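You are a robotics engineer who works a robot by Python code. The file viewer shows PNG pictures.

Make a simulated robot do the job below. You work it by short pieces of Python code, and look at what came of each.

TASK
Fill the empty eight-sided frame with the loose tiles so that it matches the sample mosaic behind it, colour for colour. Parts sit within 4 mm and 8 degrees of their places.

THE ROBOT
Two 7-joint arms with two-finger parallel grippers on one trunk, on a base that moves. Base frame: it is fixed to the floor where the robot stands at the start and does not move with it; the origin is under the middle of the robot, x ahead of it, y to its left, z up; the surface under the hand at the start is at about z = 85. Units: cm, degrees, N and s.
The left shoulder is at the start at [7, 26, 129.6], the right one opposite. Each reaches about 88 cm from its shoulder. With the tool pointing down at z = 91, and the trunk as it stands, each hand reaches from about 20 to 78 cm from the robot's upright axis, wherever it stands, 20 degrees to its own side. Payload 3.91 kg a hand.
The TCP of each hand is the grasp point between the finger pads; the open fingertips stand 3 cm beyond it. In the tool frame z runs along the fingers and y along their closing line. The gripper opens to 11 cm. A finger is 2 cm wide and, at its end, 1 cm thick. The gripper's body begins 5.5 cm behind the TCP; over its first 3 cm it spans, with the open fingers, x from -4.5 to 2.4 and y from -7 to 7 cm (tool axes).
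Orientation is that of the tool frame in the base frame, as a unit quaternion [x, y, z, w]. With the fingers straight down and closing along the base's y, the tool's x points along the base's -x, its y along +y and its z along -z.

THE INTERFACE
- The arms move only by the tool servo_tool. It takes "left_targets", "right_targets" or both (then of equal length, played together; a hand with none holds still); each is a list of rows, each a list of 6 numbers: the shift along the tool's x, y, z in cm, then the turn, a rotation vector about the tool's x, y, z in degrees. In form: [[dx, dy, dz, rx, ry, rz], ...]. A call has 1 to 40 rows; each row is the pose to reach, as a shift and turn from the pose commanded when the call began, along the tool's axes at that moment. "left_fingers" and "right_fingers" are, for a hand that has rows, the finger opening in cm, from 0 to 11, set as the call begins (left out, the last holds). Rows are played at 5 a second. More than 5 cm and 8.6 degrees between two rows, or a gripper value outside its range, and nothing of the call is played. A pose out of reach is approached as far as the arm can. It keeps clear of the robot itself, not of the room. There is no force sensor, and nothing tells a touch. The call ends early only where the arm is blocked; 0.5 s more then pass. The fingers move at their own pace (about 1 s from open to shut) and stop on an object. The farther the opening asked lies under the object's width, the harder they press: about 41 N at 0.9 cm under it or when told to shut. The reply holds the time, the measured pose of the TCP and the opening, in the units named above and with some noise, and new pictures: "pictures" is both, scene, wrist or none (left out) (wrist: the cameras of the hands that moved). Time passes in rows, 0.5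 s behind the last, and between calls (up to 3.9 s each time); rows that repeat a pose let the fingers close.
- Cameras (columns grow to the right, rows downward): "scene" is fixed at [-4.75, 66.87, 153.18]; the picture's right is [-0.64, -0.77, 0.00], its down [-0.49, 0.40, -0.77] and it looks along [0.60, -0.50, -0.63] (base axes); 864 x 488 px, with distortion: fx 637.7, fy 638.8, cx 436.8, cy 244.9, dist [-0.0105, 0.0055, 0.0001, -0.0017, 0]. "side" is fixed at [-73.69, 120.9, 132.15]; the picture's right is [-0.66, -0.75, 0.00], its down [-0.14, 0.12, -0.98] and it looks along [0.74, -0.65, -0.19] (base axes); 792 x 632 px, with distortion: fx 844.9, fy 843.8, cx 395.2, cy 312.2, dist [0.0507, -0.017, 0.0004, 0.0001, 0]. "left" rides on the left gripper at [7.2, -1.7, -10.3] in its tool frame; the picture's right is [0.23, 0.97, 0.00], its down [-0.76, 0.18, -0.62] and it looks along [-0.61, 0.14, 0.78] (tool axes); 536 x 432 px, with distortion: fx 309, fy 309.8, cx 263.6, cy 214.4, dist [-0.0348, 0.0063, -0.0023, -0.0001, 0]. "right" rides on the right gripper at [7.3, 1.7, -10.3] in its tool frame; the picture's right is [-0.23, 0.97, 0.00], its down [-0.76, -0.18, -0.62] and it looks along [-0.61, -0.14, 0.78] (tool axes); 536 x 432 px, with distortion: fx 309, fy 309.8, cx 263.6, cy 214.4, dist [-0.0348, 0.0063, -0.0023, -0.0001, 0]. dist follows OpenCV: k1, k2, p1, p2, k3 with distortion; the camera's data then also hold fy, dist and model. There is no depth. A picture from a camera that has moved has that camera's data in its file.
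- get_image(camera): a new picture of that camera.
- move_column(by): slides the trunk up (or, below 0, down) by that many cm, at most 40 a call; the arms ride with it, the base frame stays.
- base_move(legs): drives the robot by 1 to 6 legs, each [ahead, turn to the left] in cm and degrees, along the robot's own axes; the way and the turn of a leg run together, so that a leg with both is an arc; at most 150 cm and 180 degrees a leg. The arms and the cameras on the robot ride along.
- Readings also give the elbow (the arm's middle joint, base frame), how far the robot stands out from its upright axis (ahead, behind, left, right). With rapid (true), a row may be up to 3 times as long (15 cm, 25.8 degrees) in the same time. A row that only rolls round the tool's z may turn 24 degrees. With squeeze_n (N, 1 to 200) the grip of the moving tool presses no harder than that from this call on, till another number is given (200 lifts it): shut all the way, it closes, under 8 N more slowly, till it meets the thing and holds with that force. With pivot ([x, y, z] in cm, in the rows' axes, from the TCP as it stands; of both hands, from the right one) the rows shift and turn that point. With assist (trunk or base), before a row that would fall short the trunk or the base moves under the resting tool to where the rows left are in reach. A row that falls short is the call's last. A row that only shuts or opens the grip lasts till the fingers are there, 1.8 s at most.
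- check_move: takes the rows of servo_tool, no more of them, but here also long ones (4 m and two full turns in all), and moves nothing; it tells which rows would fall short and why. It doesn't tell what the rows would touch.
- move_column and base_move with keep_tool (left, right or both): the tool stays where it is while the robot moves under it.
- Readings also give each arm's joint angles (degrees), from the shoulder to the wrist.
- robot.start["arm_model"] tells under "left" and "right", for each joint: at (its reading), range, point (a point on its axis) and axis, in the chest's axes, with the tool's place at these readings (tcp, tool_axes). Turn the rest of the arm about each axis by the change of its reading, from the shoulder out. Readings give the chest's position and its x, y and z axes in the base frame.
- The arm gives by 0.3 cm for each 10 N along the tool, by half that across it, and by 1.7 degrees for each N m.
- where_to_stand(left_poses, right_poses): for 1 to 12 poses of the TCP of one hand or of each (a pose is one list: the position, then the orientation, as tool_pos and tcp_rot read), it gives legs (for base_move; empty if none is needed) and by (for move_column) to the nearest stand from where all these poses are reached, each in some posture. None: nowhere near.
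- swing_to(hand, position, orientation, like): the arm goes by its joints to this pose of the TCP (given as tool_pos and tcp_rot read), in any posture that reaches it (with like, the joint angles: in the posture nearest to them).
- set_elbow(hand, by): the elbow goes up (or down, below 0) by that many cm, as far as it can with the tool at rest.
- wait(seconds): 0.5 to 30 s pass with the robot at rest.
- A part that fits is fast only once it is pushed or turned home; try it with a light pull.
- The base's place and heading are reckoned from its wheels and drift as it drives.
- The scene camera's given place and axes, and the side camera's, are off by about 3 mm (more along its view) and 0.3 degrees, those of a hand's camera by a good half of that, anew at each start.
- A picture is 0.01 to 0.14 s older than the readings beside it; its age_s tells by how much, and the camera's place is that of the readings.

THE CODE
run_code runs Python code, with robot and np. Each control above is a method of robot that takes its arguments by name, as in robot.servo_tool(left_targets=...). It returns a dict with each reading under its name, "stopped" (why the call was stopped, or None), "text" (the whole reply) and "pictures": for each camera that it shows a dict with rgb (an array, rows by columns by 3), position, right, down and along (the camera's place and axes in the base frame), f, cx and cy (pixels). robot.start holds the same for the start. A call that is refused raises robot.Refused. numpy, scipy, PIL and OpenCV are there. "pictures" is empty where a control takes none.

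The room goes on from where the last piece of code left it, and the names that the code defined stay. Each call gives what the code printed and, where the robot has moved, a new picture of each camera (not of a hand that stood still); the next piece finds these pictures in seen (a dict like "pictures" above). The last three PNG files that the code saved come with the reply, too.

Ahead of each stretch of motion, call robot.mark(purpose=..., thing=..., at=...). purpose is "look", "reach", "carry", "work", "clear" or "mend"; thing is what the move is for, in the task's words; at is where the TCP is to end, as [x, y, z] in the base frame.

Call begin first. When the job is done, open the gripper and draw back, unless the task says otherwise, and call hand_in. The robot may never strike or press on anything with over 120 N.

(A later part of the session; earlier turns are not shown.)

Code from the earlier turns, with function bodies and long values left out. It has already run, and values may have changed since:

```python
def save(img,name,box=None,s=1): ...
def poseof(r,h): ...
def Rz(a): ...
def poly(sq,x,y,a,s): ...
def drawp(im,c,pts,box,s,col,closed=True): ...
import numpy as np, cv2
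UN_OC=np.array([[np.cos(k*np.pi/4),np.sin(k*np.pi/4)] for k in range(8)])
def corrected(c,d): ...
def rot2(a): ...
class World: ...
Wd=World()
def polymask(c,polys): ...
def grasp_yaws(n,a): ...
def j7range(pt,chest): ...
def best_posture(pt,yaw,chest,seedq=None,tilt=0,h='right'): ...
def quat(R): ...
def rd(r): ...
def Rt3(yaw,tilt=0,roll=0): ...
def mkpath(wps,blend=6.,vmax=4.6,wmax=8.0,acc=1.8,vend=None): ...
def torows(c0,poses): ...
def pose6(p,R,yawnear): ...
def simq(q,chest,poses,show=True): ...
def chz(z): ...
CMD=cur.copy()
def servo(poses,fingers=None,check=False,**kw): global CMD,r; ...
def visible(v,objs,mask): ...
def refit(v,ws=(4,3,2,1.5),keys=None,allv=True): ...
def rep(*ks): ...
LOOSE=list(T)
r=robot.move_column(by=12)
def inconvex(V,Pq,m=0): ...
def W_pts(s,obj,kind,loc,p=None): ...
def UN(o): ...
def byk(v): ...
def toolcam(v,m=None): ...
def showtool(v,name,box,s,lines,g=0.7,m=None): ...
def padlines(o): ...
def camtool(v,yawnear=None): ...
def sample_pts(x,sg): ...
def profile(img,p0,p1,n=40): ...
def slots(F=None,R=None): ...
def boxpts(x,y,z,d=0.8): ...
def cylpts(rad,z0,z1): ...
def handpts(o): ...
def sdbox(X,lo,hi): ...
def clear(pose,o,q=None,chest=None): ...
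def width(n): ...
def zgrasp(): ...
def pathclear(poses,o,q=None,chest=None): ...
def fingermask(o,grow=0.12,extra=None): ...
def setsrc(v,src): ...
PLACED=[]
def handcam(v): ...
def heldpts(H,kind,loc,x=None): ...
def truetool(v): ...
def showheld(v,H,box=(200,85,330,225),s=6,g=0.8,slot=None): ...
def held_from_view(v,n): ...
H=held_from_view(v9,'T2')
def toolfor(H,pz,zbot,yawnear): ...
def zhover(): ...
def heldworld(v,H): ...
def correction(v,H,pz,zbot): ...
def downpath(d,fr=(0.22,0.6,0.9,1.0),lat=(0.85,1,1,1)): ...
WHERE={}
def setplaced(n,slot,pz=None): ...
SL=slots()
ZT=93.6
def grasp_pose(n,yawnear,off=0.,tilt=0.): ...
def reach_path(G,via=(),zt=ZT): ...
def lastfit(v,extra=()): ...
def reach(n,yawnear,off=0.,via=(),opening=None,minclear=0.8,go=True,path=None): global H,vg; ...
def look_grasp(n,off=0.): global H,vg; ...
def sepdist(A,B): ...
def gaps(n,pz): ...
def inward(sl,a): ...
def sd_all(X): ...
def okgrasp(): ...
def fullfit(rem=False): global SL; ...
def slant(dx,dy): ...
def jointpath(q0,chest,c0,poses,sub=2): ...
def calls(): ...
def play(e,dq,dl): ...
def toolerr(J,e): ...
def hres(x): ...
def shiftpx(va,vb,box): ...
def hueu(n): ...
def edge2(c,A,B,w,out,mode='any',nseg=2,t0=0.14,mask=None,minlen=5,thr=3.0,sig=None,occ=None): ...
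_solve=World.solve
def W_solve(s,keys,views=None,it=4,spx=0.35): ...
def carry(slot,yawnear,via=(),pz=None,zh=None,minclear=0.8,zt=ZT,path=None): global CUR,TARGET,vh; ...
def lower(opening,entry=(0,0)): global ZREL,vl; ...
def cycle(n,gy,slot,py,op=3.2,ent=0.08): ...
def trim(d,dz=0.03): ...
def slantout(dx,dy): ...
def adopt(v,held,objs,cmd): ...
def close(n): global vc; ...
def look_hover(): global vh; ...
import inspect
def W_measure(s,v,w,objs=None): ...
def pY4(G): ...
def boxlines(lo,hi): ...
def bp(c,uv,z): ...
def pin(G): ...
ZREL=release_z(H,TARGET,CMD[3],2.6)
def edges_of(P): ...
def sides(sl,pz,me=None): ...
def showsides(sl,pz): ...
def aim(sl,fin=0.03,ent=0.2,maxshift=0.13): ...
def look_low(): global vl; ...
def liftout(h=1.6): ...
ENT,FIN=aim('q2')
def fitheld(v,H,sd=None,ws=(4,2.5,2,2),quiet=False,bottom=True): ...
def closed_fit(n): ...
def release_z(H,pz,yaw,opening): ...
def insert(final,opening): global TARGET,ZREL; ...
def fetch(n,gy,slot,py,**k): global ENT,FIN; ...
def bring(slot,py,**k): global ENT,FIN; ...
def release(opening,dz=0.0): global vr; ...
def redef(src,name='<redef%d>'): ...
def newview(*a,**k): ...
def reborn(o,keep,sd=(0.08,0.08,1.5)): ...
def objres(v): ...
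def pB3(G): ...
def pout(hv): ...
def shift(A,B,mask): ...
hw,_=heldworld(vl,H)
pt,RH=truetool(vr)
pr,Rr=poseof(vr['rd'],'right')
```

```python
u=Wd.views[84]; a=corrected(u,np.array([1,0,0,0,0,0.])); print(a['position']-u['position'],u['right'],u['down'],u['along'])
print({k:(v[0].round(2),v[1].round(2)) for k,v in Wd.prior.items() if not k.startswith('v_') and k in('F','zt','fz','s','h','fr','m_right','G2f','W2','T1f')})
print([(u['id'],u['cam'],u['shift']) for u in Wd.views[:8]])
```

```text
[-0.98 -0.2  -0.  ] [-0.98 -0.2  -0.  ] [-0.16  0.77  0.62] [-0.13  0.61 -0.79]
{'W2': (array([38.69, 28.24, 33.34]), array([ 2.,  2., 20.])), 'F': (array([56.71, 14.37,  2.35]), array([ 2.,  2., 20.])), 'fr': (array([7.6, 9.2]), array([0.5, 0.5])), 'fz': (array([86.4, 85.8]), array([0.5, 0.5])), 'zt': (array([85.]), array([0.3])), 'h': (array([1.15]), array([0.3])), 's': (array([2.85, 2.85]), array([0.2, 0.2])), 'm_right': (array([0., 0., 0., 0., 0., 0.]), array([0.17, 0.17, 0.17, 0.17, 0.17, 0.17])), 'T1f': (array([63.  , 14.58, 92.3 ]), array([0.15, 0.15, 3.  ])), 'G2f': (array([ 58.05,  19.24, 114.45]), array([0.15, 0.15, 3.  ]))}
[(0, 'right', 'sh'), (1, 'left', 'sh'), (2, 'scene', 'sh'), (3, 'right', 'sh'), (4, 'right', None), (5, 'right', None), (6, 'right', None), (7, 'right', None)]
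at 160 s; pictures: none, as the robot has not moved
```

```python
for n in LOOSE: Wd.set(n,Wd.p[n].copy(),[0.15,0.15,2])
Wd.p['s'][0]=2.91
def isfr(o): return o=='F' or 'f' in o
Wd.meas[85]={}; Wd.set('G2f',Wd.prior['G2f'][0].copy(),[0.08,0.08,2])
for u in Wd.views:
    u.setdefault('present',[x for x in u['objs'] if 'f' in x])
    u['objs']=[o for o in u['objs'] if isfr(o)] if u['id']>=4 else []
    Wd.meas[u['id']]={k:a for k,a in Wd.meas.get(u['id'],{}).items() if k[0] in u['objs']}
def bake(u,sd=(0.08,0.1)):
    k='v_%d'%u['id']; o=corrected(u,Wd.p[k])
    for q in('position','right','down','along'): u[q]=np.array(o[q])
    Wd.set(k,np.zeros(6),[sd[0]]*3+[sd[1]]*3)
def moveframe(dx,dy,da,upto):
    c0=np.r_[Wd.p['F'][:2],0]; R_=Rz(da); t=np.array([dx,dy,0])
    for o in ['F']+PLACED:
        for a in(Wd.p[o],Wd.prior[o][0]): a[:2]=(R_@(np.r_[a[:2],0]-c0)+c0+t)[:2]; a[2]+=da
    for u in Wd.views[4:upto]:
        u['position']=R_@(np.array(u['position'])-c0)+c0+t
        for q in('right','down','along'): u[q]=R_@np.array(u[q])
    global SL; SL=slots()
def tilefit(last=None,rem=None):
    global SL
    vs=[u for u in Wd.views if Wd.meas.get(u['id'])]
    if rem:
        for u in Wd.views[-rem:]:
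            if u['objs']: Wd.measure(u,1.5)
    Wd.solve(['v_%d'%u['id'] for u in vs[-25:]]+PLACED,it=2); SL=slots()
for u in Wd.views[65:85]:
    if u['objs']: bake(u)
tilefit()
moveframe(-0.13,0.235,0.5,85)
Wd.set('v_85',np.zeros(6),[0.1]*3+[0.12]*3)
refit(vr,ws=(5,4,3,2,1.5),keys=['v_85'],allv=False); refit(vr,ws=(3,2,1.5),keys=['v_85','G2f'],allv=False); tilefit(rem=21)
Wd.show(vr,'c.png',(100,20,436,260),4); objres(vr)
pt,RH=truetool(vr); pr,Rr=poseof(vr['rd'],'right'); print('true-read',pt-pr,'true-cmd',pt-CMD[:3])
def report():
    for sl in SL:
        if sl not in WHERE: print(sl,end=''); showsides(sl,SL[sl][1])
    print({sl:(Wd.p[o]-SL[sl][1]).round(2).tolist() for sl,o in WHERE.items()})
report()
```

```text
view 85 n 100 res 0.17 vcorr [ 0.15 -0.12  0.03 -0.1  -0.11  0.22]
view 85 n 100 res 0.15 vcorr [ 0.14 -0.12  0.03 -0.11 -0.09  0.24]
   T2f t [ 0.2  0.2  0.3  0.3 -0.3 -0.3 -0.2 -0.2 -0.2 -0.1 -0.  -0.1]
   T3f t [-0.1  0.  -0.1 -0.  -0. ]
   T1f t [0.1 0.1 0.  0.2 0.2 0.1 0.1 0.1]
   R2f t [-0.1 -0.   0.  -0.  -0.  -0.1 -0.3 -0.1]
   R3f t [-0.1 -0.   0.1  0.1  0.1  0.2  0.1  0.   0.1  0.1]
   Y3f t [-0.1  0.  -0.1  0.1  0.2  0.2  0.   0. ]
   Y2f t [ 0.1  0.  -0.1 -0.  -0.4 -0.2 -0.1  0.1  0.1  0.1  0.1 -0. ]
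   B2f t [0.  0.1 0.1 0.1]
   B3f t [-0.]
   G2f t [ 0. -0. -0.  0.]
   F ot [-0.   0.1  0.1 -0.  -0.1  0.  -0.1  0.   0.1  0.2  0.1  0.2  0.2  0.2  0.2  0.4  0.4  0.5]
   F mi [ 0.4  0.4 -0.   0.   0.   0.1  0.2  0.3 -0.2 -0.2]
true-read [-0.11 -0.08 -0.09] true-cmd [-0.03  0.04  0.11]
q0   sides [None, ('s0', [0.04, 0.04]), ('o0', [0.14, 0.14]), ('o1', [0.1, 0.1])]
s1   sides [('q1', [0.1, 0.12]), None, ('s0', [0.06, 0.05]), None]
s2   sides [('q2', [0.04, 0.05]), None, None, ('q1', [0.1, 0.11])]
s3   sides [None, ('s4', [0.07, 0.05]), None, ('q2', [0.1, 0.11])]
q3   sides [('s4', [0.1, 0.07]), None, ('o3', [0.1, 0.08]), ('o4', [0.04, 0.04])]
s5   sides [('q5', [0.16, 0.16]), ('s6', [0.07, 0.09]), ('s4', [0.15, 0.12]), ('q4', [0.14, 0.17])]
q6   sides [None, ('s6', [0.13, 0.15]), ('o6', [0.11, 0.11]), None]
s7   sides [None, ('s0', [0.16, 0.16]), ('s6', [-0.02, -0.0]), None]
o7   sides [None, None, ('wall', [0.05, 0.05]), ('wall', [0.05, 0.05])]
q7   sides [('s0', [0.16, 0.15]), None, None, ('o0', [0.12, 0.12])]
{'o4': [0.04, 0.07, 0.06], 'o6': [-0.02, 0.01, -0.17], 'o2': [0.01, 0.01, 0.09], 'o0': [0.02, -0.02, 0.0], 'o1': [0.01, -0.01, -0.12], 'o5': [-0.02, 0.01, -0.14], 'o3': [0.04, 0.01, 0.5], 's0': [0.02, 0.06, 0.1], 's4': [-0.0, 0.03, 0.48], 's6': [0.03, 0.17, -0.46], 'q2': [0.06, -0.02, -0.25], 'q5': [0.06, -0.03, -0.07], 'q4': [-0.03, 0.04, -0.63], 'q1': [-0.0, 0.0, -0.32]}
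at 160 s; pictures: c.png
```

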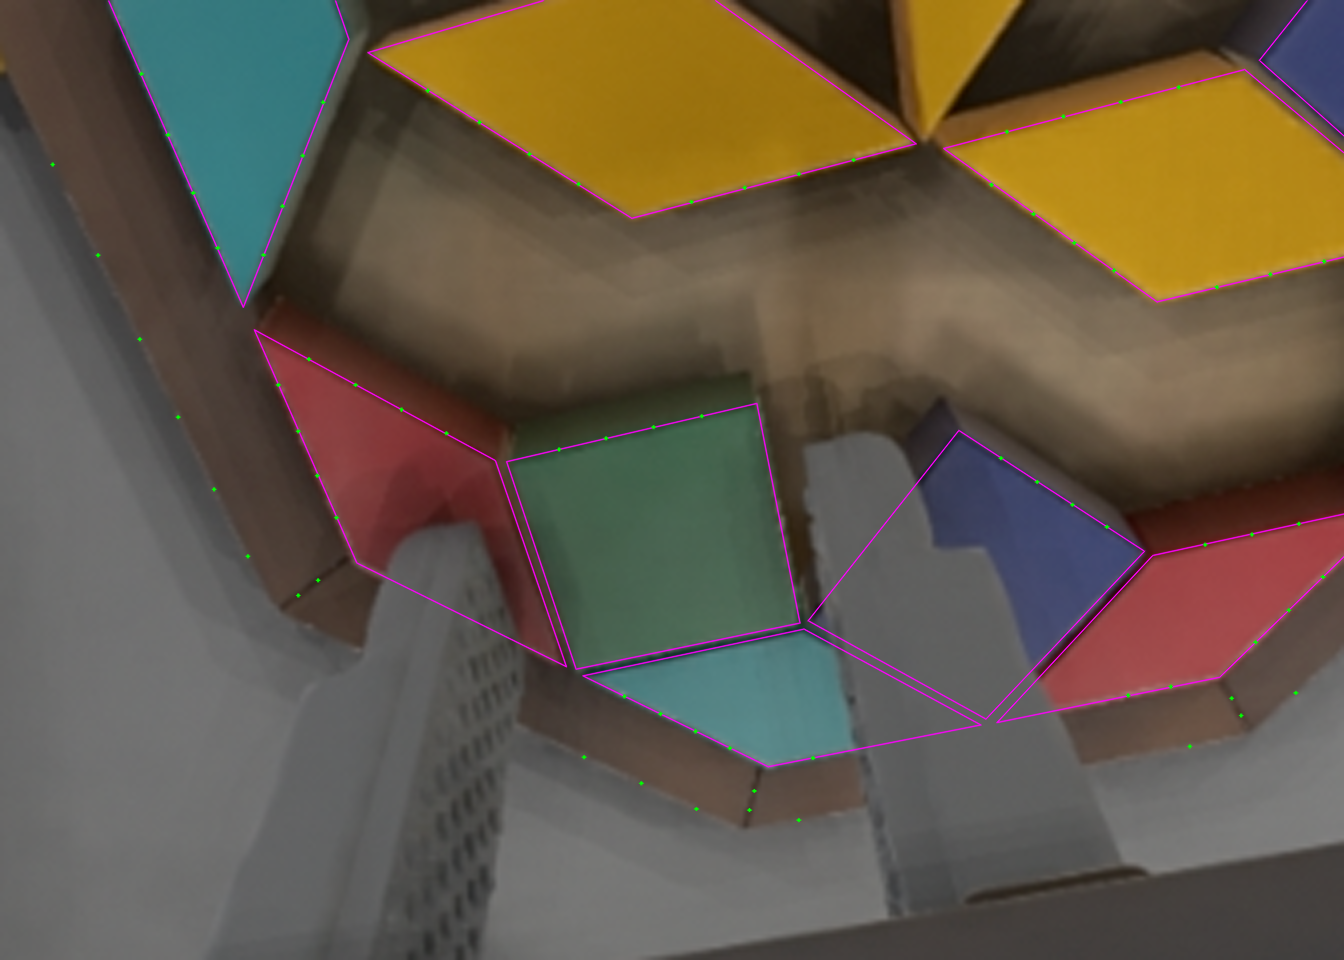

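```python
def wallgap(pz):
    A=poly(True,*pz,Wd.p['s'][0]); NV,MV=edges_of(Wd.pts('F','it',UN_OC)[:,:2]); g=(NV*MV).sum(1)-(A@NV.T).max(0); j=g.argmin(); return g[j],NV[j]
def aim(sl,fin=0.04,ent=0.2,maxshift=0.13):
    p0=SL[sl][1].copy(); S=sides(sl,p0); L=Wd.p['s'][1]
    da=[np.degrees((g[0]-g[1])/L) for _,s,g in S if s]
    p0[2]+=0.8*np.mean(da) if da else 0; S=sides(sl,p0); A=[];bf=[];be=[];fr=[]
    for i in(0,1):
        (n,s1,g1),(_,s2,g2)=S[i],S[i+2]; A.append(n); fr.append(not(s1 and s2))
        if s1 and s2: m=(g1.min()-g2.min())/2; bf.append(m); be.append(m)
        elif s1: bf.append(np.clip(g1.min()-fin,-1,maxshift)); be.append(min(0,g1.min()-ent))
        elif s2: bf.append(-np.clip(g2.min()-fin,-1,maxshift)); be.append(-min(0,g2.min()-ent))
        else: bf.append(0); be.append(0)
    f=p0+np.r_[np.linalg.solve(A,bf),0]; e=p0+np.r_[np.linalg.solve(A,be),0]
    if sl[0]=='q' and any(fr):
        g,nw=wallgap(f); u=sum(np.sign(a@nw)*a for a,k in zip(A,fr) if k)
        if g<0.10: f[:2]-=u*(0.10-g)/(u@nw)
    return e,f
def bring(slot,py,**k):
    global ENT,FIN
    ENT,FIN=aim(slot); carry(slot,py,pz=ENT,**k); hw,_=heldworld(vh,H); showsides(slot,hw[[0,1,3]]); showsides(slot,ENT); showsides(slot,FIN)
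_nv2=newview
def newview(*a,**k):
    v=_nv2(*a,**k)
    if np.linalg.norm(CMD[:2]-Wd.p['F'][:2])<9:
        v['objs']=[o for o in v['objs'] if isfr(o)]; Wd.set('v_%d'%v['id'],np.zeros(6),[0.09]*3+[0.14]*3)
    else: v['objs']=[o for o in v['objs'] if not isfr(o)]
    return v
def lastfit(v,extra=()):
    refit(v,ws=(5,4,3,2,1.5),keys=['v_%d'%v['id']]+[o for o in v['objs'] if not isfr(o)],allv=False)
    if extra and extra[0] in v['objs']: refit(v,ws=(2,1.5),keys=['v_%d'%v['id']]+list(extra),allv=False)
redef(inspect.getsource(release).replace("vr=newview(); refit(","vr=newview(); refit(vr,ws=(5,4,3),keys=['v_%d'%vr['id']],allv=False); refit(").replace("setplaced(H['n'],CUR,pz); nf=H['n']+'f'","setplaced(H['n'],CUR,pz); nf=H['n']+'f'; Wd.set(nf,pz,[0.07,0.07,1.5])"))
HBIAS=np.array([0,0.04,0.04,0.0,0,0])
fetch('W2',56,'s5',70)
```

```text
rows 14 clear 3.2 flask @12 margins [101.  41.  44.  28.   1.  76.  31.] ikerr 0.00 qend [  55.   18. -103.  108.  -77.  -39.  134.]
Traceback (most recent call last):
  File "code113", line 33, in <module>
    fetch('W2',56,'s5',70)
    ~~~~~^^^^^^^^^^^^^^^^^
  File "code96", line 16, in fetch
    reach(n,gy,**k); assert okgrasp()
    ~~~~~^^^^^^^^^^
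  File "code43", line 25, in reach
    assert c_>minclear and mg>1.5,'path'
           ^^^^^^^^^^^^^^^^^^^^^^
AssertionError: path
at 160 s; pictures: none, as the robot has not moved
```

```python
def pW2(G): return mkpath([CMD,np.r_[CMD[:2],92.8,CMD[3:]],np.r_[G[0]+1.0,G[1]-0.5,91.6,G[3:]],G+[0,0,1.3,0,0,0],G],blend=[1.8,1.0,0.6],acc=1.7,vend=0.7)
p=reach('W2',56,go=False,path=pW2); print(robot.check_move(right_targets=torows(CMD,p))['text'][:300]); print(p[-6:,:4].round(1))
```

```text
rows 13 clear 3.2 flask @11 margins [102.  42.  45.  32.   2.  75.  35.] ikerr 0.00 qend [  53.   19. -101.  108.  -79.  -40.  133.]
every row is in reach
[[42.6 26.1 91.8 66.6]
 [40.9 26.8 91.7 61.2]
 [39.5 27.4 91.6 57. ]
 [38.4 28.  90.3 56.1]
 [38.3 28.  89.3 56.1]
 [38.3 28.  88.9 56.1]]
at 160 s; pictures: scene, side
```

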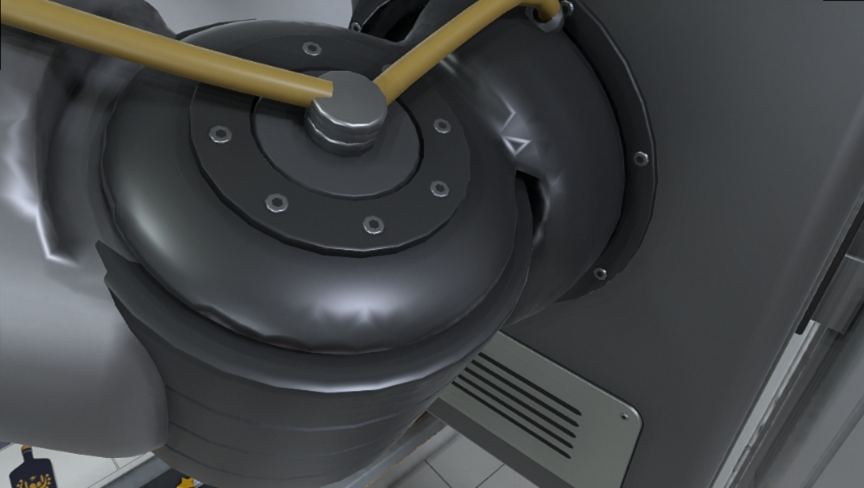

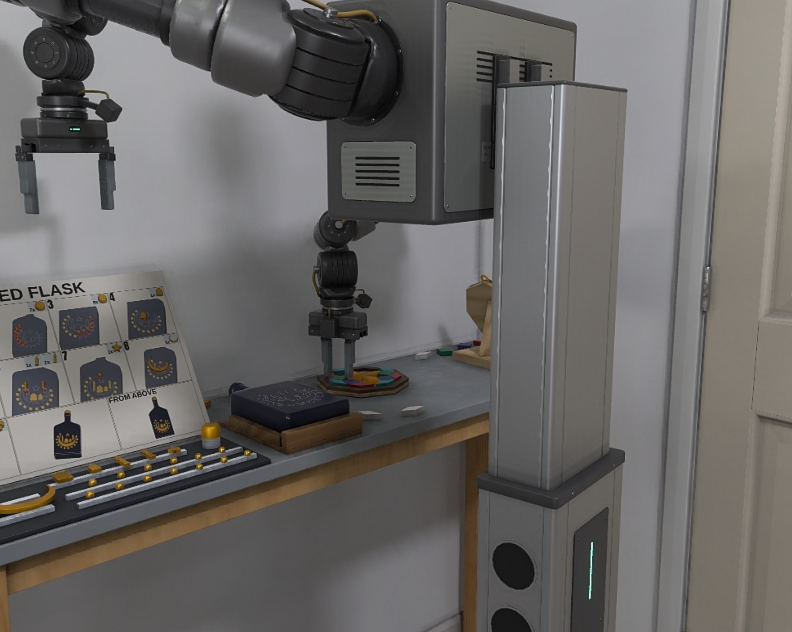

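```python
reach('W2',56,path=pW2); Wd.show(vg,'a.png',(0,0,536,300),3); assert okgrasp()
close('W2'); save(showheld(vc,H,s=5),'b.png')
```

```text
rows 13 clear 3.2 flask @11 margins [102.  42.  45.  32.   2.  75.  35.] ikerr 0.00 qend [  53.   19. -101.  108.  -79.  -40.  133.]
t 162.7 stopped None n 13 meas [38.13 28.09 88.82 56.31 -0.05  0.16] err [-0.12  0.06 -0.08  0.22 -0.05  0.16] open 3.17 
   q [62.2, 15.5, -115.2, 109.5, -67.5, -36.1, 137.8] elbow [50.24, 9.24, 123.17] chest z 141.72
view 86 n 16 res 0.08 vcorr [ 0.    0.01 -0.01 -0.02  0.01  0.01]
true-cmd [-0.12  0.06 -0.05]
tile in hand before closing [ 0.042 -0.085 -2.578] angle -22.74 tilt [0.19 0.08]
depth 0.42 OK
t 163.5 stopped None n 1 meas [38.15 28.11 88.82 56.31 -0.05  0.16] err [-0.1   0.08 -0.08  0.22 -0.05  0.16] open 1.95 
   q [62.2, 15.5, -115.2, 109.4, -67.5, -36.0, 137.8] elbow [50.24, 9.24, 123.17] chest z 141.72
settle while closing [0. 0. 0.] n 0 [] read dz 0.00
size says -0.06
mu [  0.042   0.012  -2.6   -22.5     0.      0.078]
held [  0.029   0.038  -2.599 -22.764  -0.021   0.074] n 24 rms 0.65
at 164 s; pictures: scene, right, side, a.png, b.png
```

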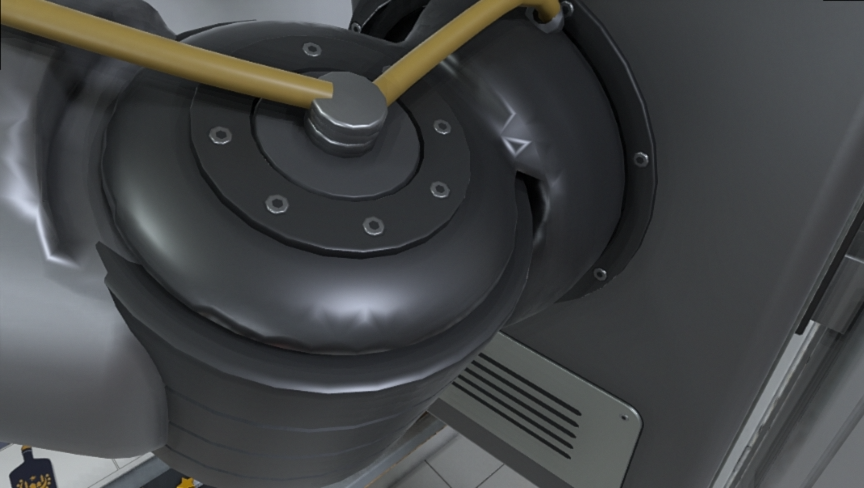

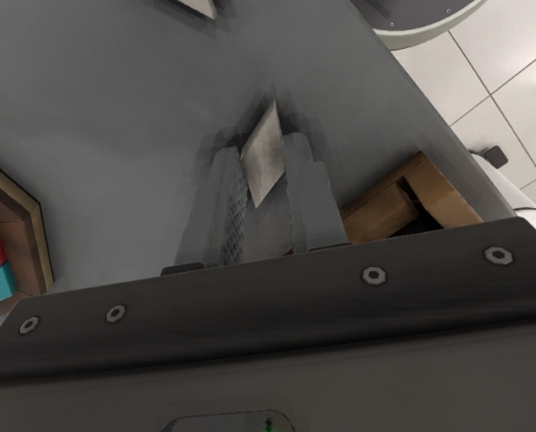

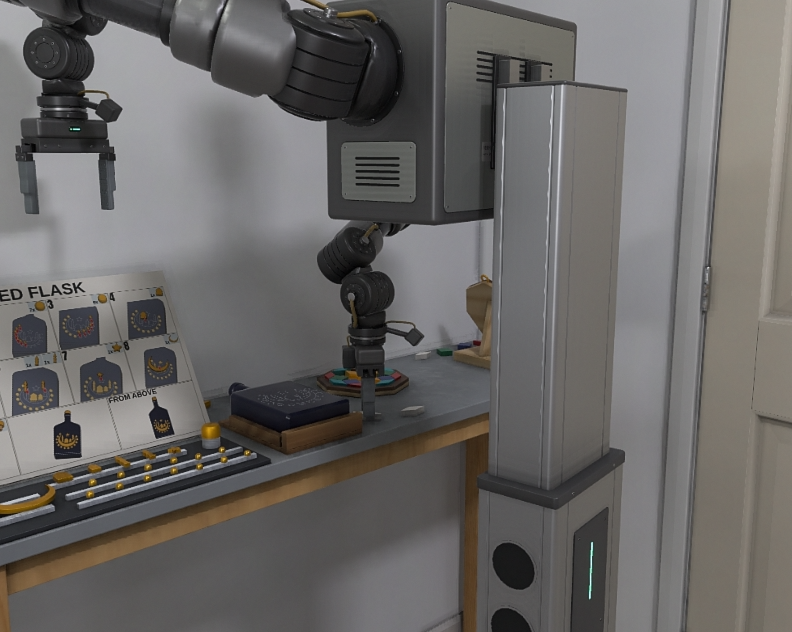

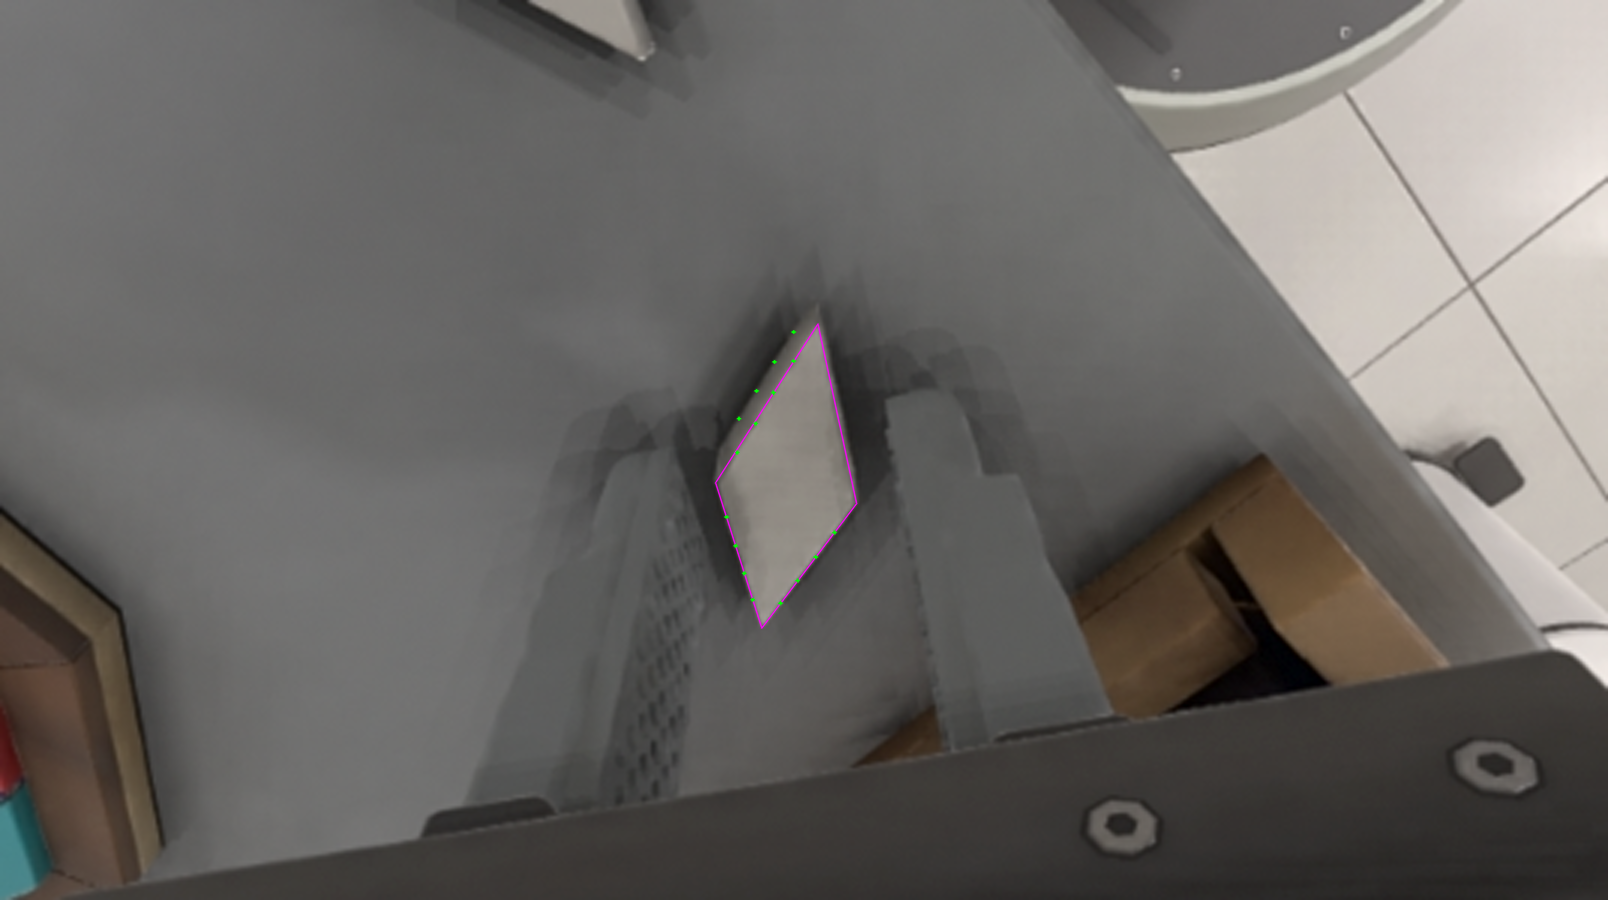

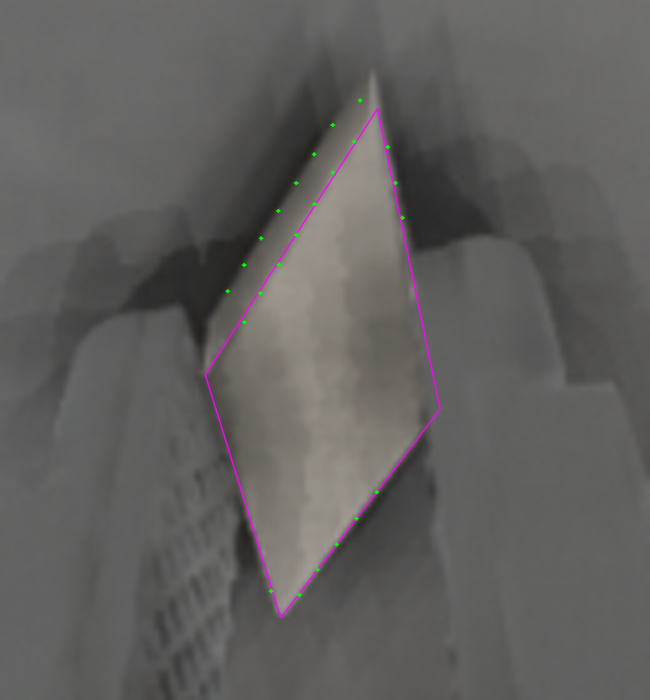

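```python
redef(inspect.getsource(fitheld).replace("            else: ks=[('t','hue'","            elif side: continue\n            else: ks=[('t','hue'").replace("(0.3,0.02,H.get('sz',0.02),0.5,0.15,0.15)","(0.3,0.008,H.get('sz',0.02),0.4,0.15,0.15)"))
H['x0']=fitheld(vc,H).copy()
def pout(hv): return mkpath([CMD,CMD+[0,0,1.5,0,0,0],np.r_[CMD[0]+2.5,CMD[1]-2,92.6,CMD[3:]],np.r_[hv[:2],ZT,hv[3:]],hv],blend=[0.7,2,1.2],acc=1.7,vend=0.4)
bring('s5',70,path=pout)
```

```text
held [  0.054   0.012  -2.602 -22.567  -0.012   0.097] n 20 rms 0.49
rows 13 clear 3.6 flask @0 margins [96. 39. 32. 30. 14. 80. 32.] ikerr 0.00 qend [  72.   41. -115.   98.  -55.  -18.   85.]
t 166.4 stopped None n 13 meas [54.29 12.53 91.3  70.21  0.07  0.09] err [0.07 0.15 0.13 0.02 0.07 0.09] open 1.95 
   q [72.3, 40.6, -114.6, 98.1, -55.6, -18.1, 86.1] elbow [49.63, -6.42, 130.99] chest z 141.7
view 88 n 89 res 0.2 vcorr [ 0.1  -0.13 -0.08  0.02 -0.16  0.34]
held [  0.056   0.012  -2.601 -22.519  -0.025   0.108] n 20 rms 0.58
in-hand change [0.002 0.    0.001 0.048]
true-cmd [-0.07  0.06  0.11]
tile [54.153 12.488 87.555 47.241] tilt [0.04 0.18] -> d [ 0.071 -0.017 -1.552  0.381]
   sides [('s4', [0.14, 0.09]), ('q4', [0.03, 0.04]), ('q5', [0.21, 0.19]), ('s6', [0.18, 0.17])]
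   sides [('q5', [0.15, 0.14]), ('s6', [0.1, 0.12]), ('s4', [0.17, 0.14]), ('q4', [0.1, 0.13])]
   sides [('q5', [0.15, 0.14]), ('s6', [0.1, 0.12]), ('s4', [0.17, 0.14]), ('q4', [0.1, 0.13])]
at 166 s; pictures: scene, right, side, a.png, b.png
```

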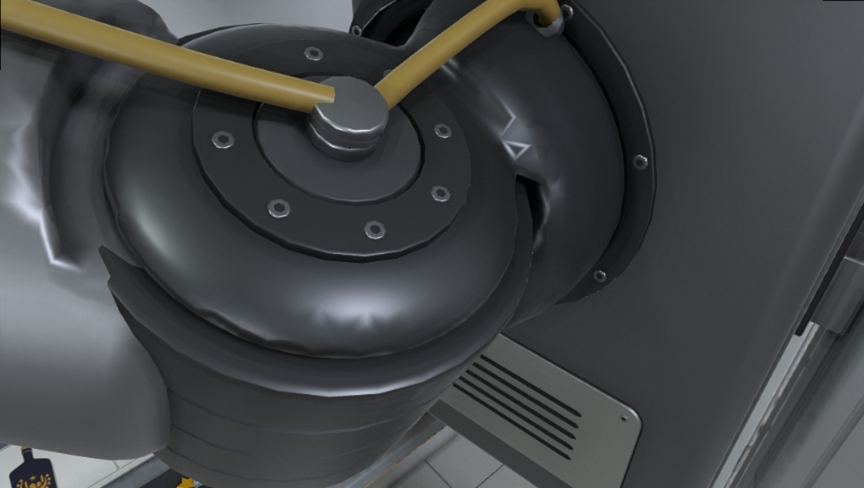

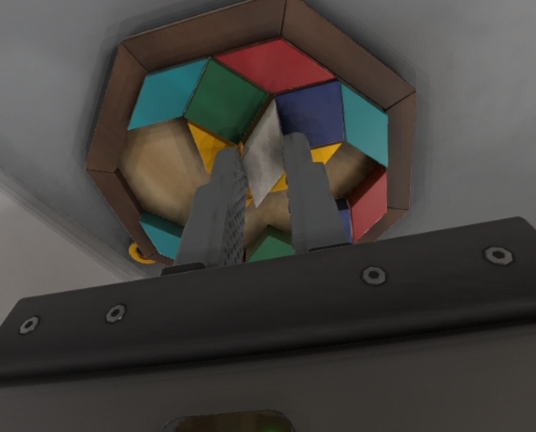

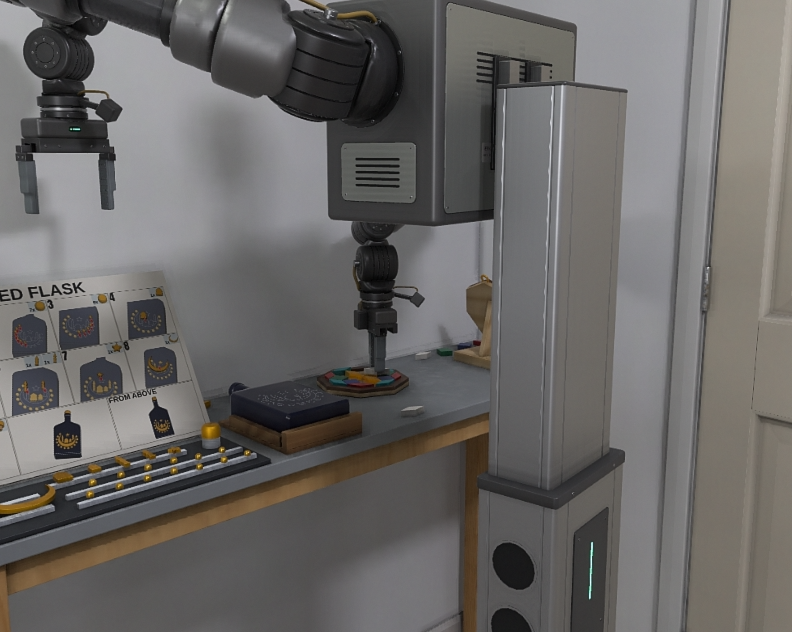

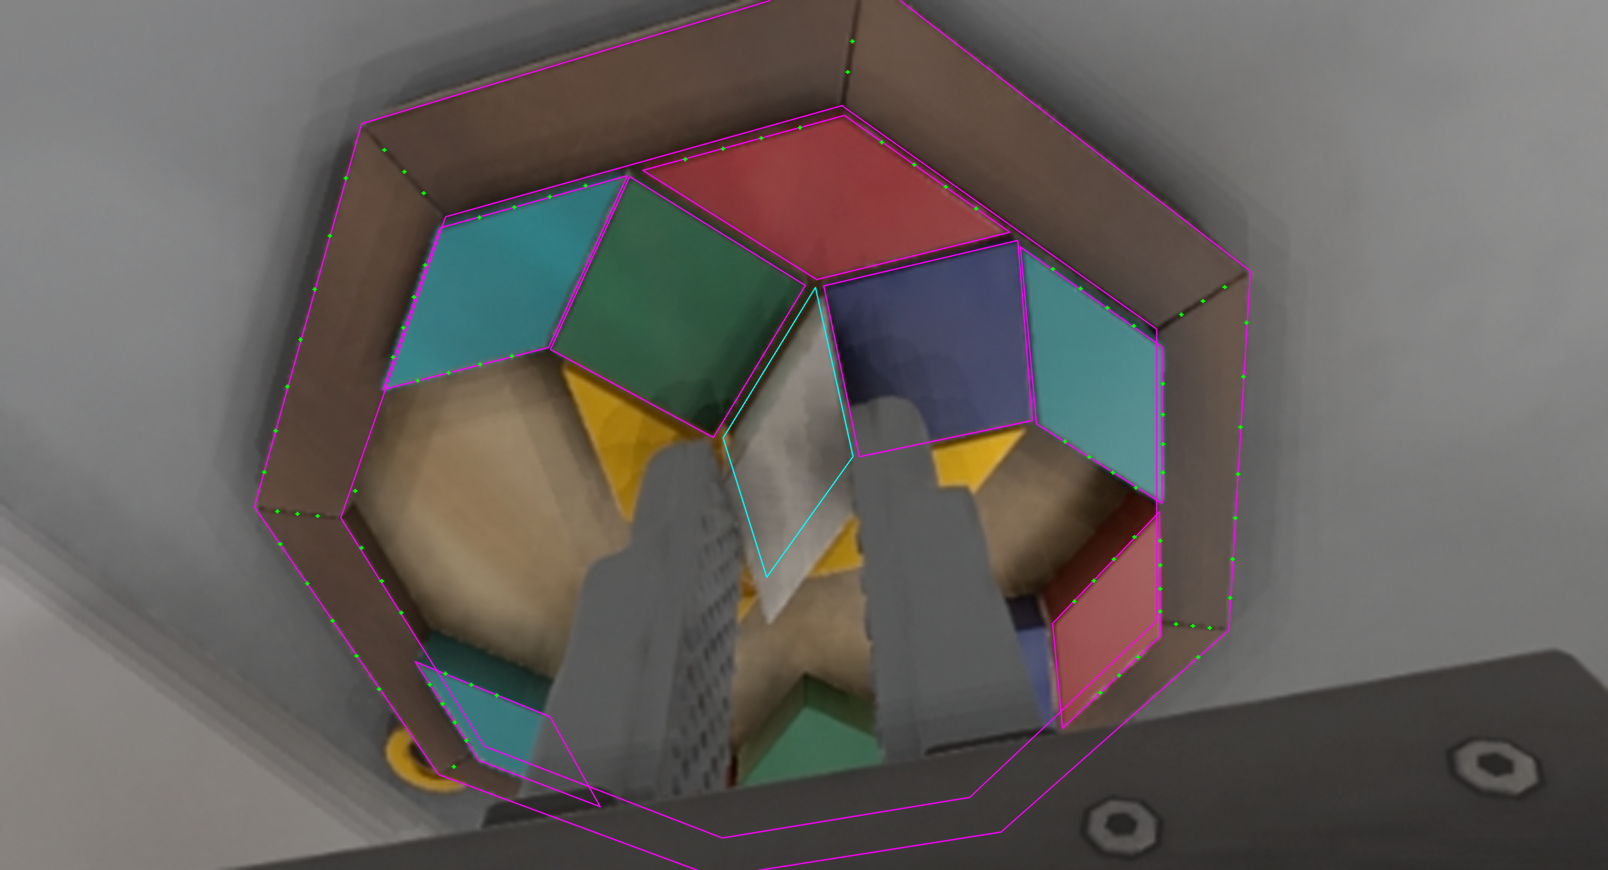

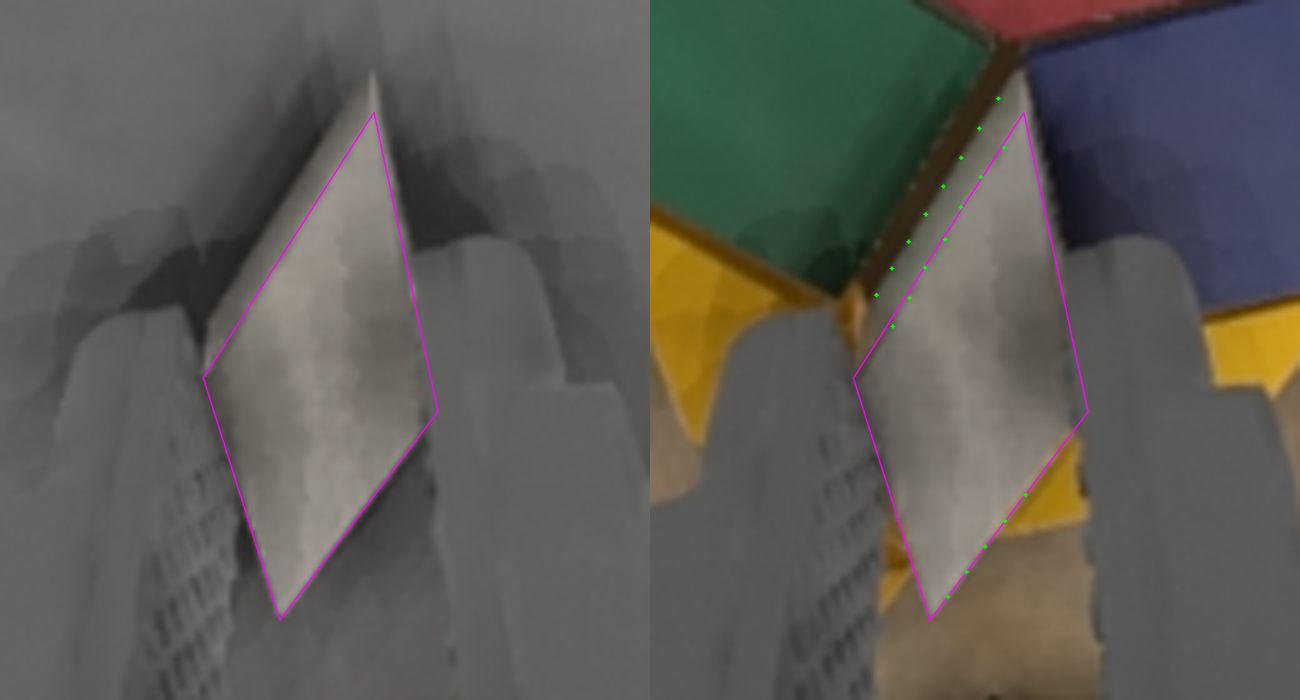

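```python
def enter(entry=None,depth=0.3):
    global ZREL,TARGET
    if entry is not None: TARGET=np.array(entry)
    top=Wd.p['fz'][1]+Wd.p['h'][0]; ZREL=top-depth
    dv=correction(vh,H,TARGET,top); ff=toolfor(H,TARGET,top,CMD[3])-CMD
    eh=ff-dv; pred=np.r_[np.array([.55,.75,.5])*eh[:3]+np.array([.45,.25,.5])*[-0.02,0.09,0.05],0.8*eh[3],0,0]
    print('hover err',eh[:4],'pred',pred[:4]); assert np.abs(eh[:3]).max()<0.35
    A=toolfor(H,TARGET,top,CMD[3])-pred; dz=np.array([0,0,1.,0,0,0])
    servo([A+0.24*dz,A+0.08*dz,A-0.12*dz,A-depth*dz]); assert r['stopped'] is None
    d=look_low(); hw,_=heldworld(vl,H); showsides(CUR,hw[[0,1,3]]); return d
def seat(final,opening,gain=1.0):
    global ZREL,TARGET
    TARGET=np.array(final); ZREL=release_z(H,TARGET,CMD[3],opening); d=correction(vl,H,TARGET,ZREL); d[[0,1]]*=gain; d[3]=0 if abs(d[3])<0.6 else d[3]
    servo([CMD+d*[.6,.6,.5,.6,0,0],CMD+d,CMD+d]); assert r['stopped'] is None
    d=look_low(); hw,_=heldworld(vl,H); showsides(CUR,hw[[0,1,3]]); return d
ENT=ENT+np.r_[inward('s5',0.04),0]
d=enter(ENT)
```

```text
tile [54.153 12.488 87.555 47.241] tilt [0.04 0.18] -> d [ 0.098  0.013 -0.425  0.381]
hover err [-0.07  0.06  0.11 -0.41] pred [-0.05  0.06  0.08 -0.32]
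t 167.5 stopped None n 4 meas [54.16 12.35 90.65 70.46  0.    0.  ] err [-0.13 -0.03  0.17 -0.03  0.    0.  ] open 1.95 
   q [71.5, 40.3, -114.8, 97.0, -54.8, -18.1, 84.8] elbow [49.79, -6.22, 130.7] chest z 141.7
view 89 n 85 res 0.26 vcorr [ 0.07 -0.03  0.07  0.03 -0.17  0.17]
true-cmd [-0.15 -0.    0.1 ]
in-hand vs hover [-0.004 -0.     0.002  0.106  0.001 -0.01 ]
tile [54.144 12.426 86.85  47.72 ] tilt [0.03 0.22] -> d [ 0.107  0.075 -0.02  -0.098]
   sides [('s4', [0.17, 0.15]), ('q4', [0.04, 0.07]), ('q5', [0.13, 0.14]), ('s6', [0.16, 0.18])]
at 168 s; pictures: scene, right, side, a.png, b.png
```

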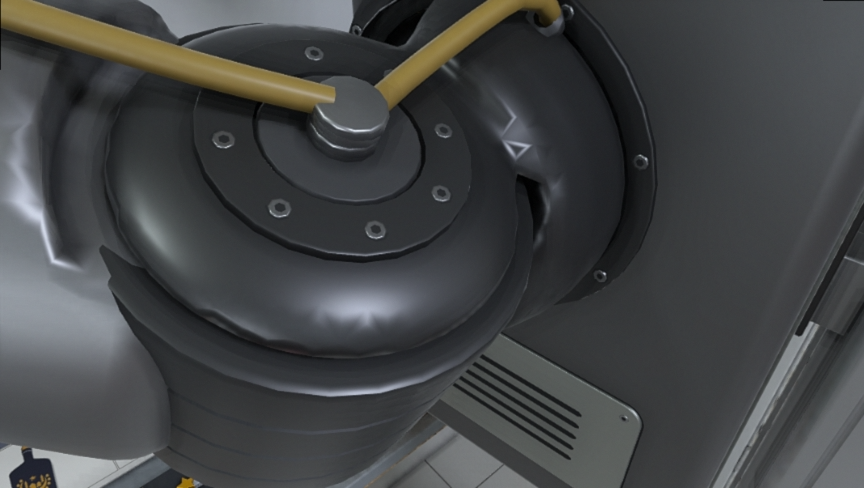

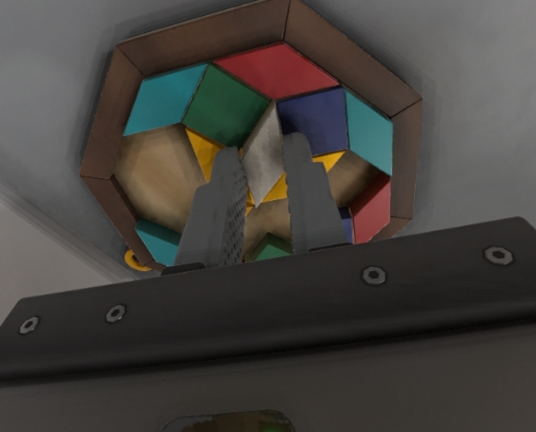

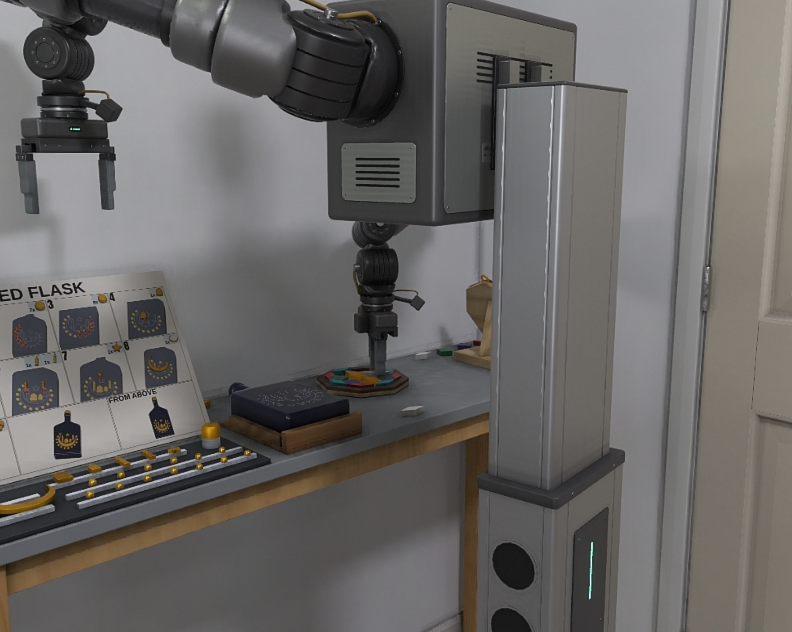

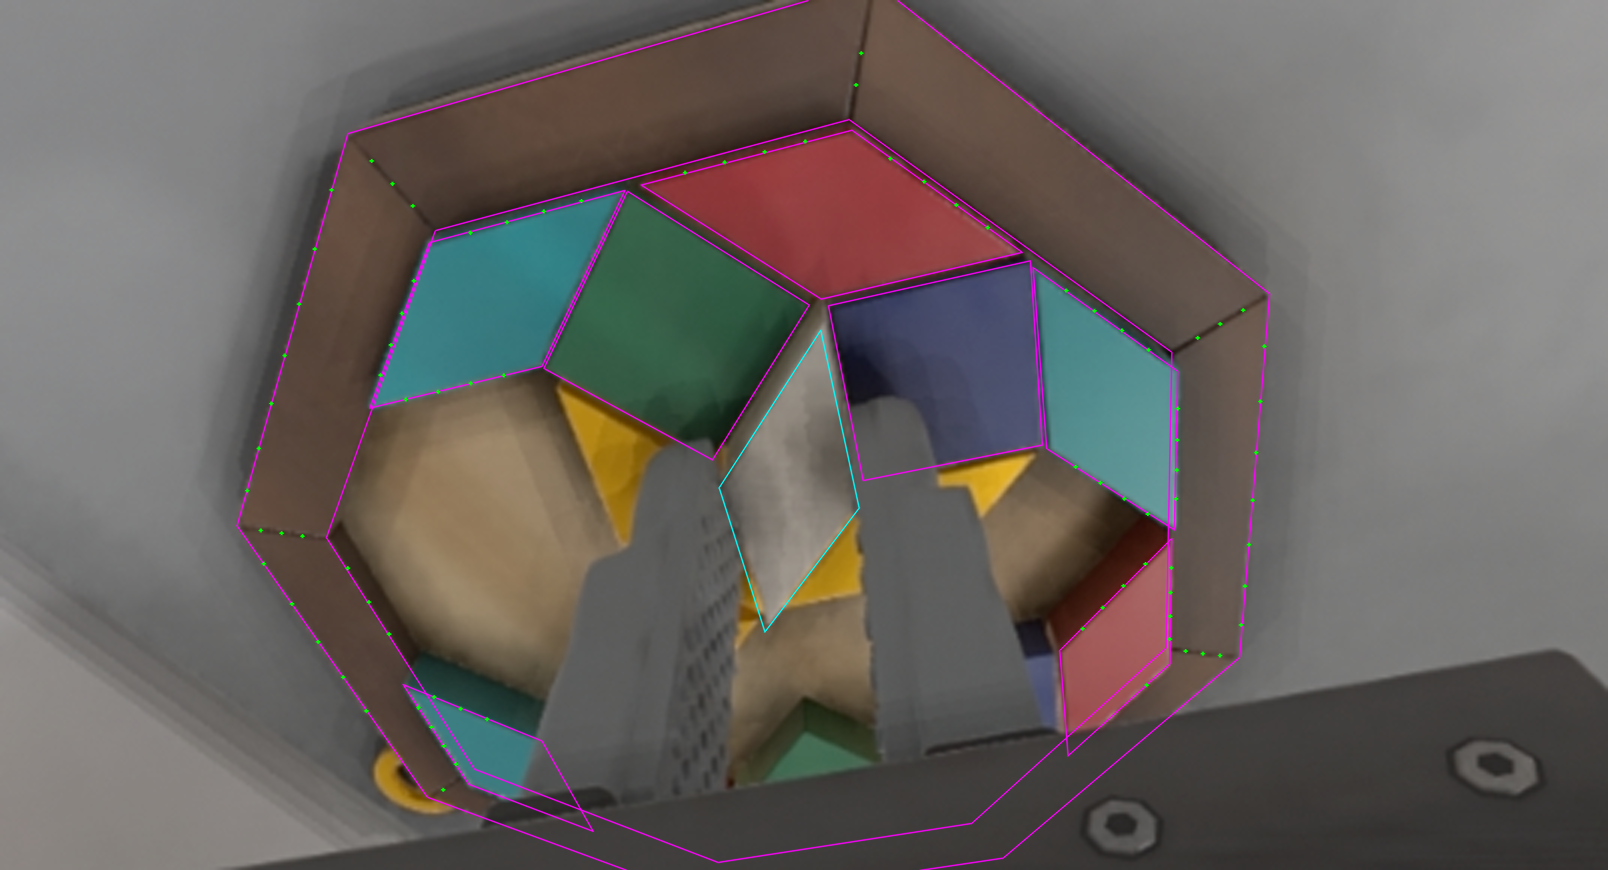

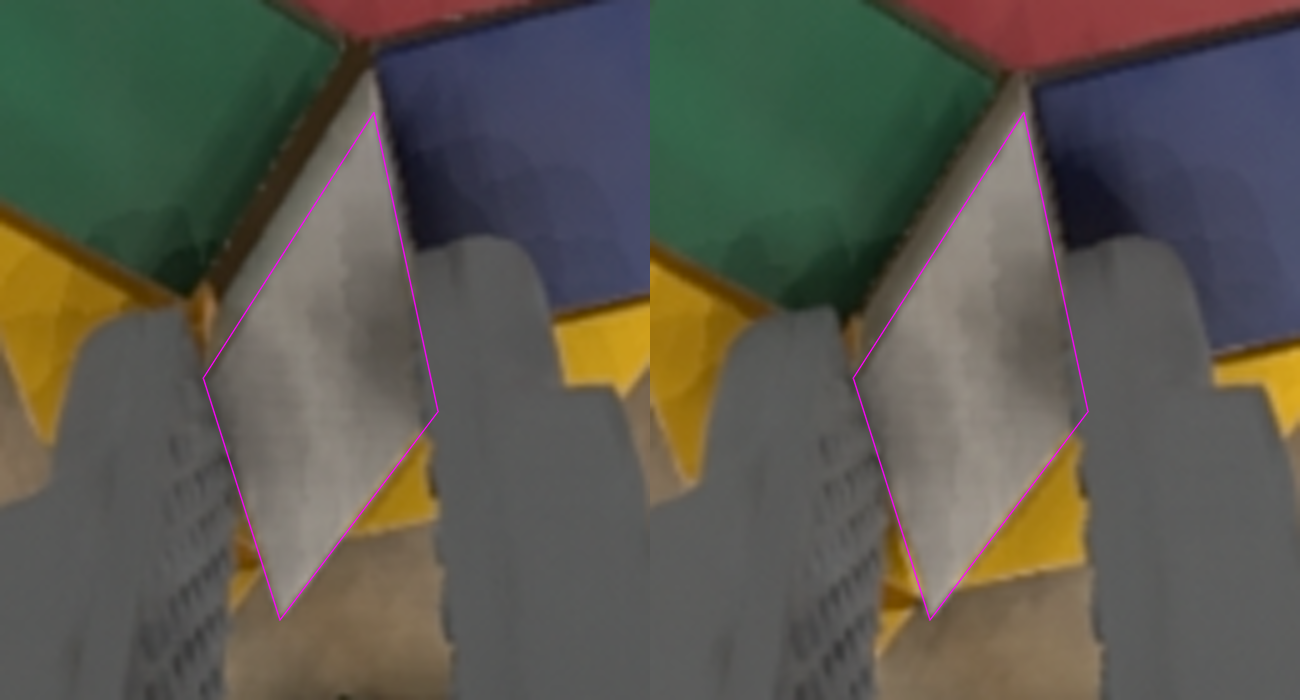

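```python
d=seat(ENT,2.7,gain=0.7)
assert abs(d[2])<0.12 and np.abs(H['x2']-H['x1'])[:3].max()<0.06
release(2.7)
```

```text
tile [54.144 12.426 86.85  47.72 ] tilt [0.03 0.22] -> d [ 0.107  0.075 -0.318 -0.098]
t 168.2 stopped None n 3 meas [54.28 12.44 90.17 70.62  0.    0.  ] err [-0.09  0.01  0.01  0.13  0.    0.  ] open 1.95 
   q [71.1, 40.0, -114.8, 96.3, -54.4, -18.1, 84.4] elbow [49.58, -6.16, 130.56] chest z 141.7
view 90 n 91 res 0.23 vcorr [ 0.09  0.02 -0.05  0.06 -0.21  0.26]
true-cmd [-0.14  0.01  0.06]
in-hand vs hover [-0.011 -0.    -0.001 -0.065 -0.005  0.007]
tile [54.231 12.493 86.488 47.736] tilt [0.05 0.2 ] -> d [ 0.02   0.008  0.043 -0.115]
   sides [('s4', [0.15, 0.13]), ('q4', [0.1, 0.13]), ('q5', [0.16, 0.16]), ('s6', [0.1, 0.12])]
t 169.0 stopped None n 1 meas [54.29 12.46 90.16 70.62  0.    0.  ] err [-0.08  0.03  0.    0.13  0.    0.  ] open 2.66 
   q [71.1, 40.0, -114.8, 96.2, -54.4, -18.1, 84.4] elbow [49.29, -6.36, 130.42] chest z 141.7
view 91 n 86 res 0.26 vcorr [ 0.09  0.   -0.05 -0.01 -0.22  0.23]
view 91 n 86 res 0.27 vcorr [ 0.09  0.   -0.05 -0.01 -0.22  0.23]
placed W2f s5 moved at release [0. 0. 0.] off slot [-0.046 -0.024 -0.022]
   sides [('q5', [0.16, 0.16]), ('s6', [0.1, 0.12]), ('s4', [0.15, 0.13]), ('q4', [0.1, 0.13])]
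at 169 s; pictures: scene, right, side, a.png, b.png, c.png
```

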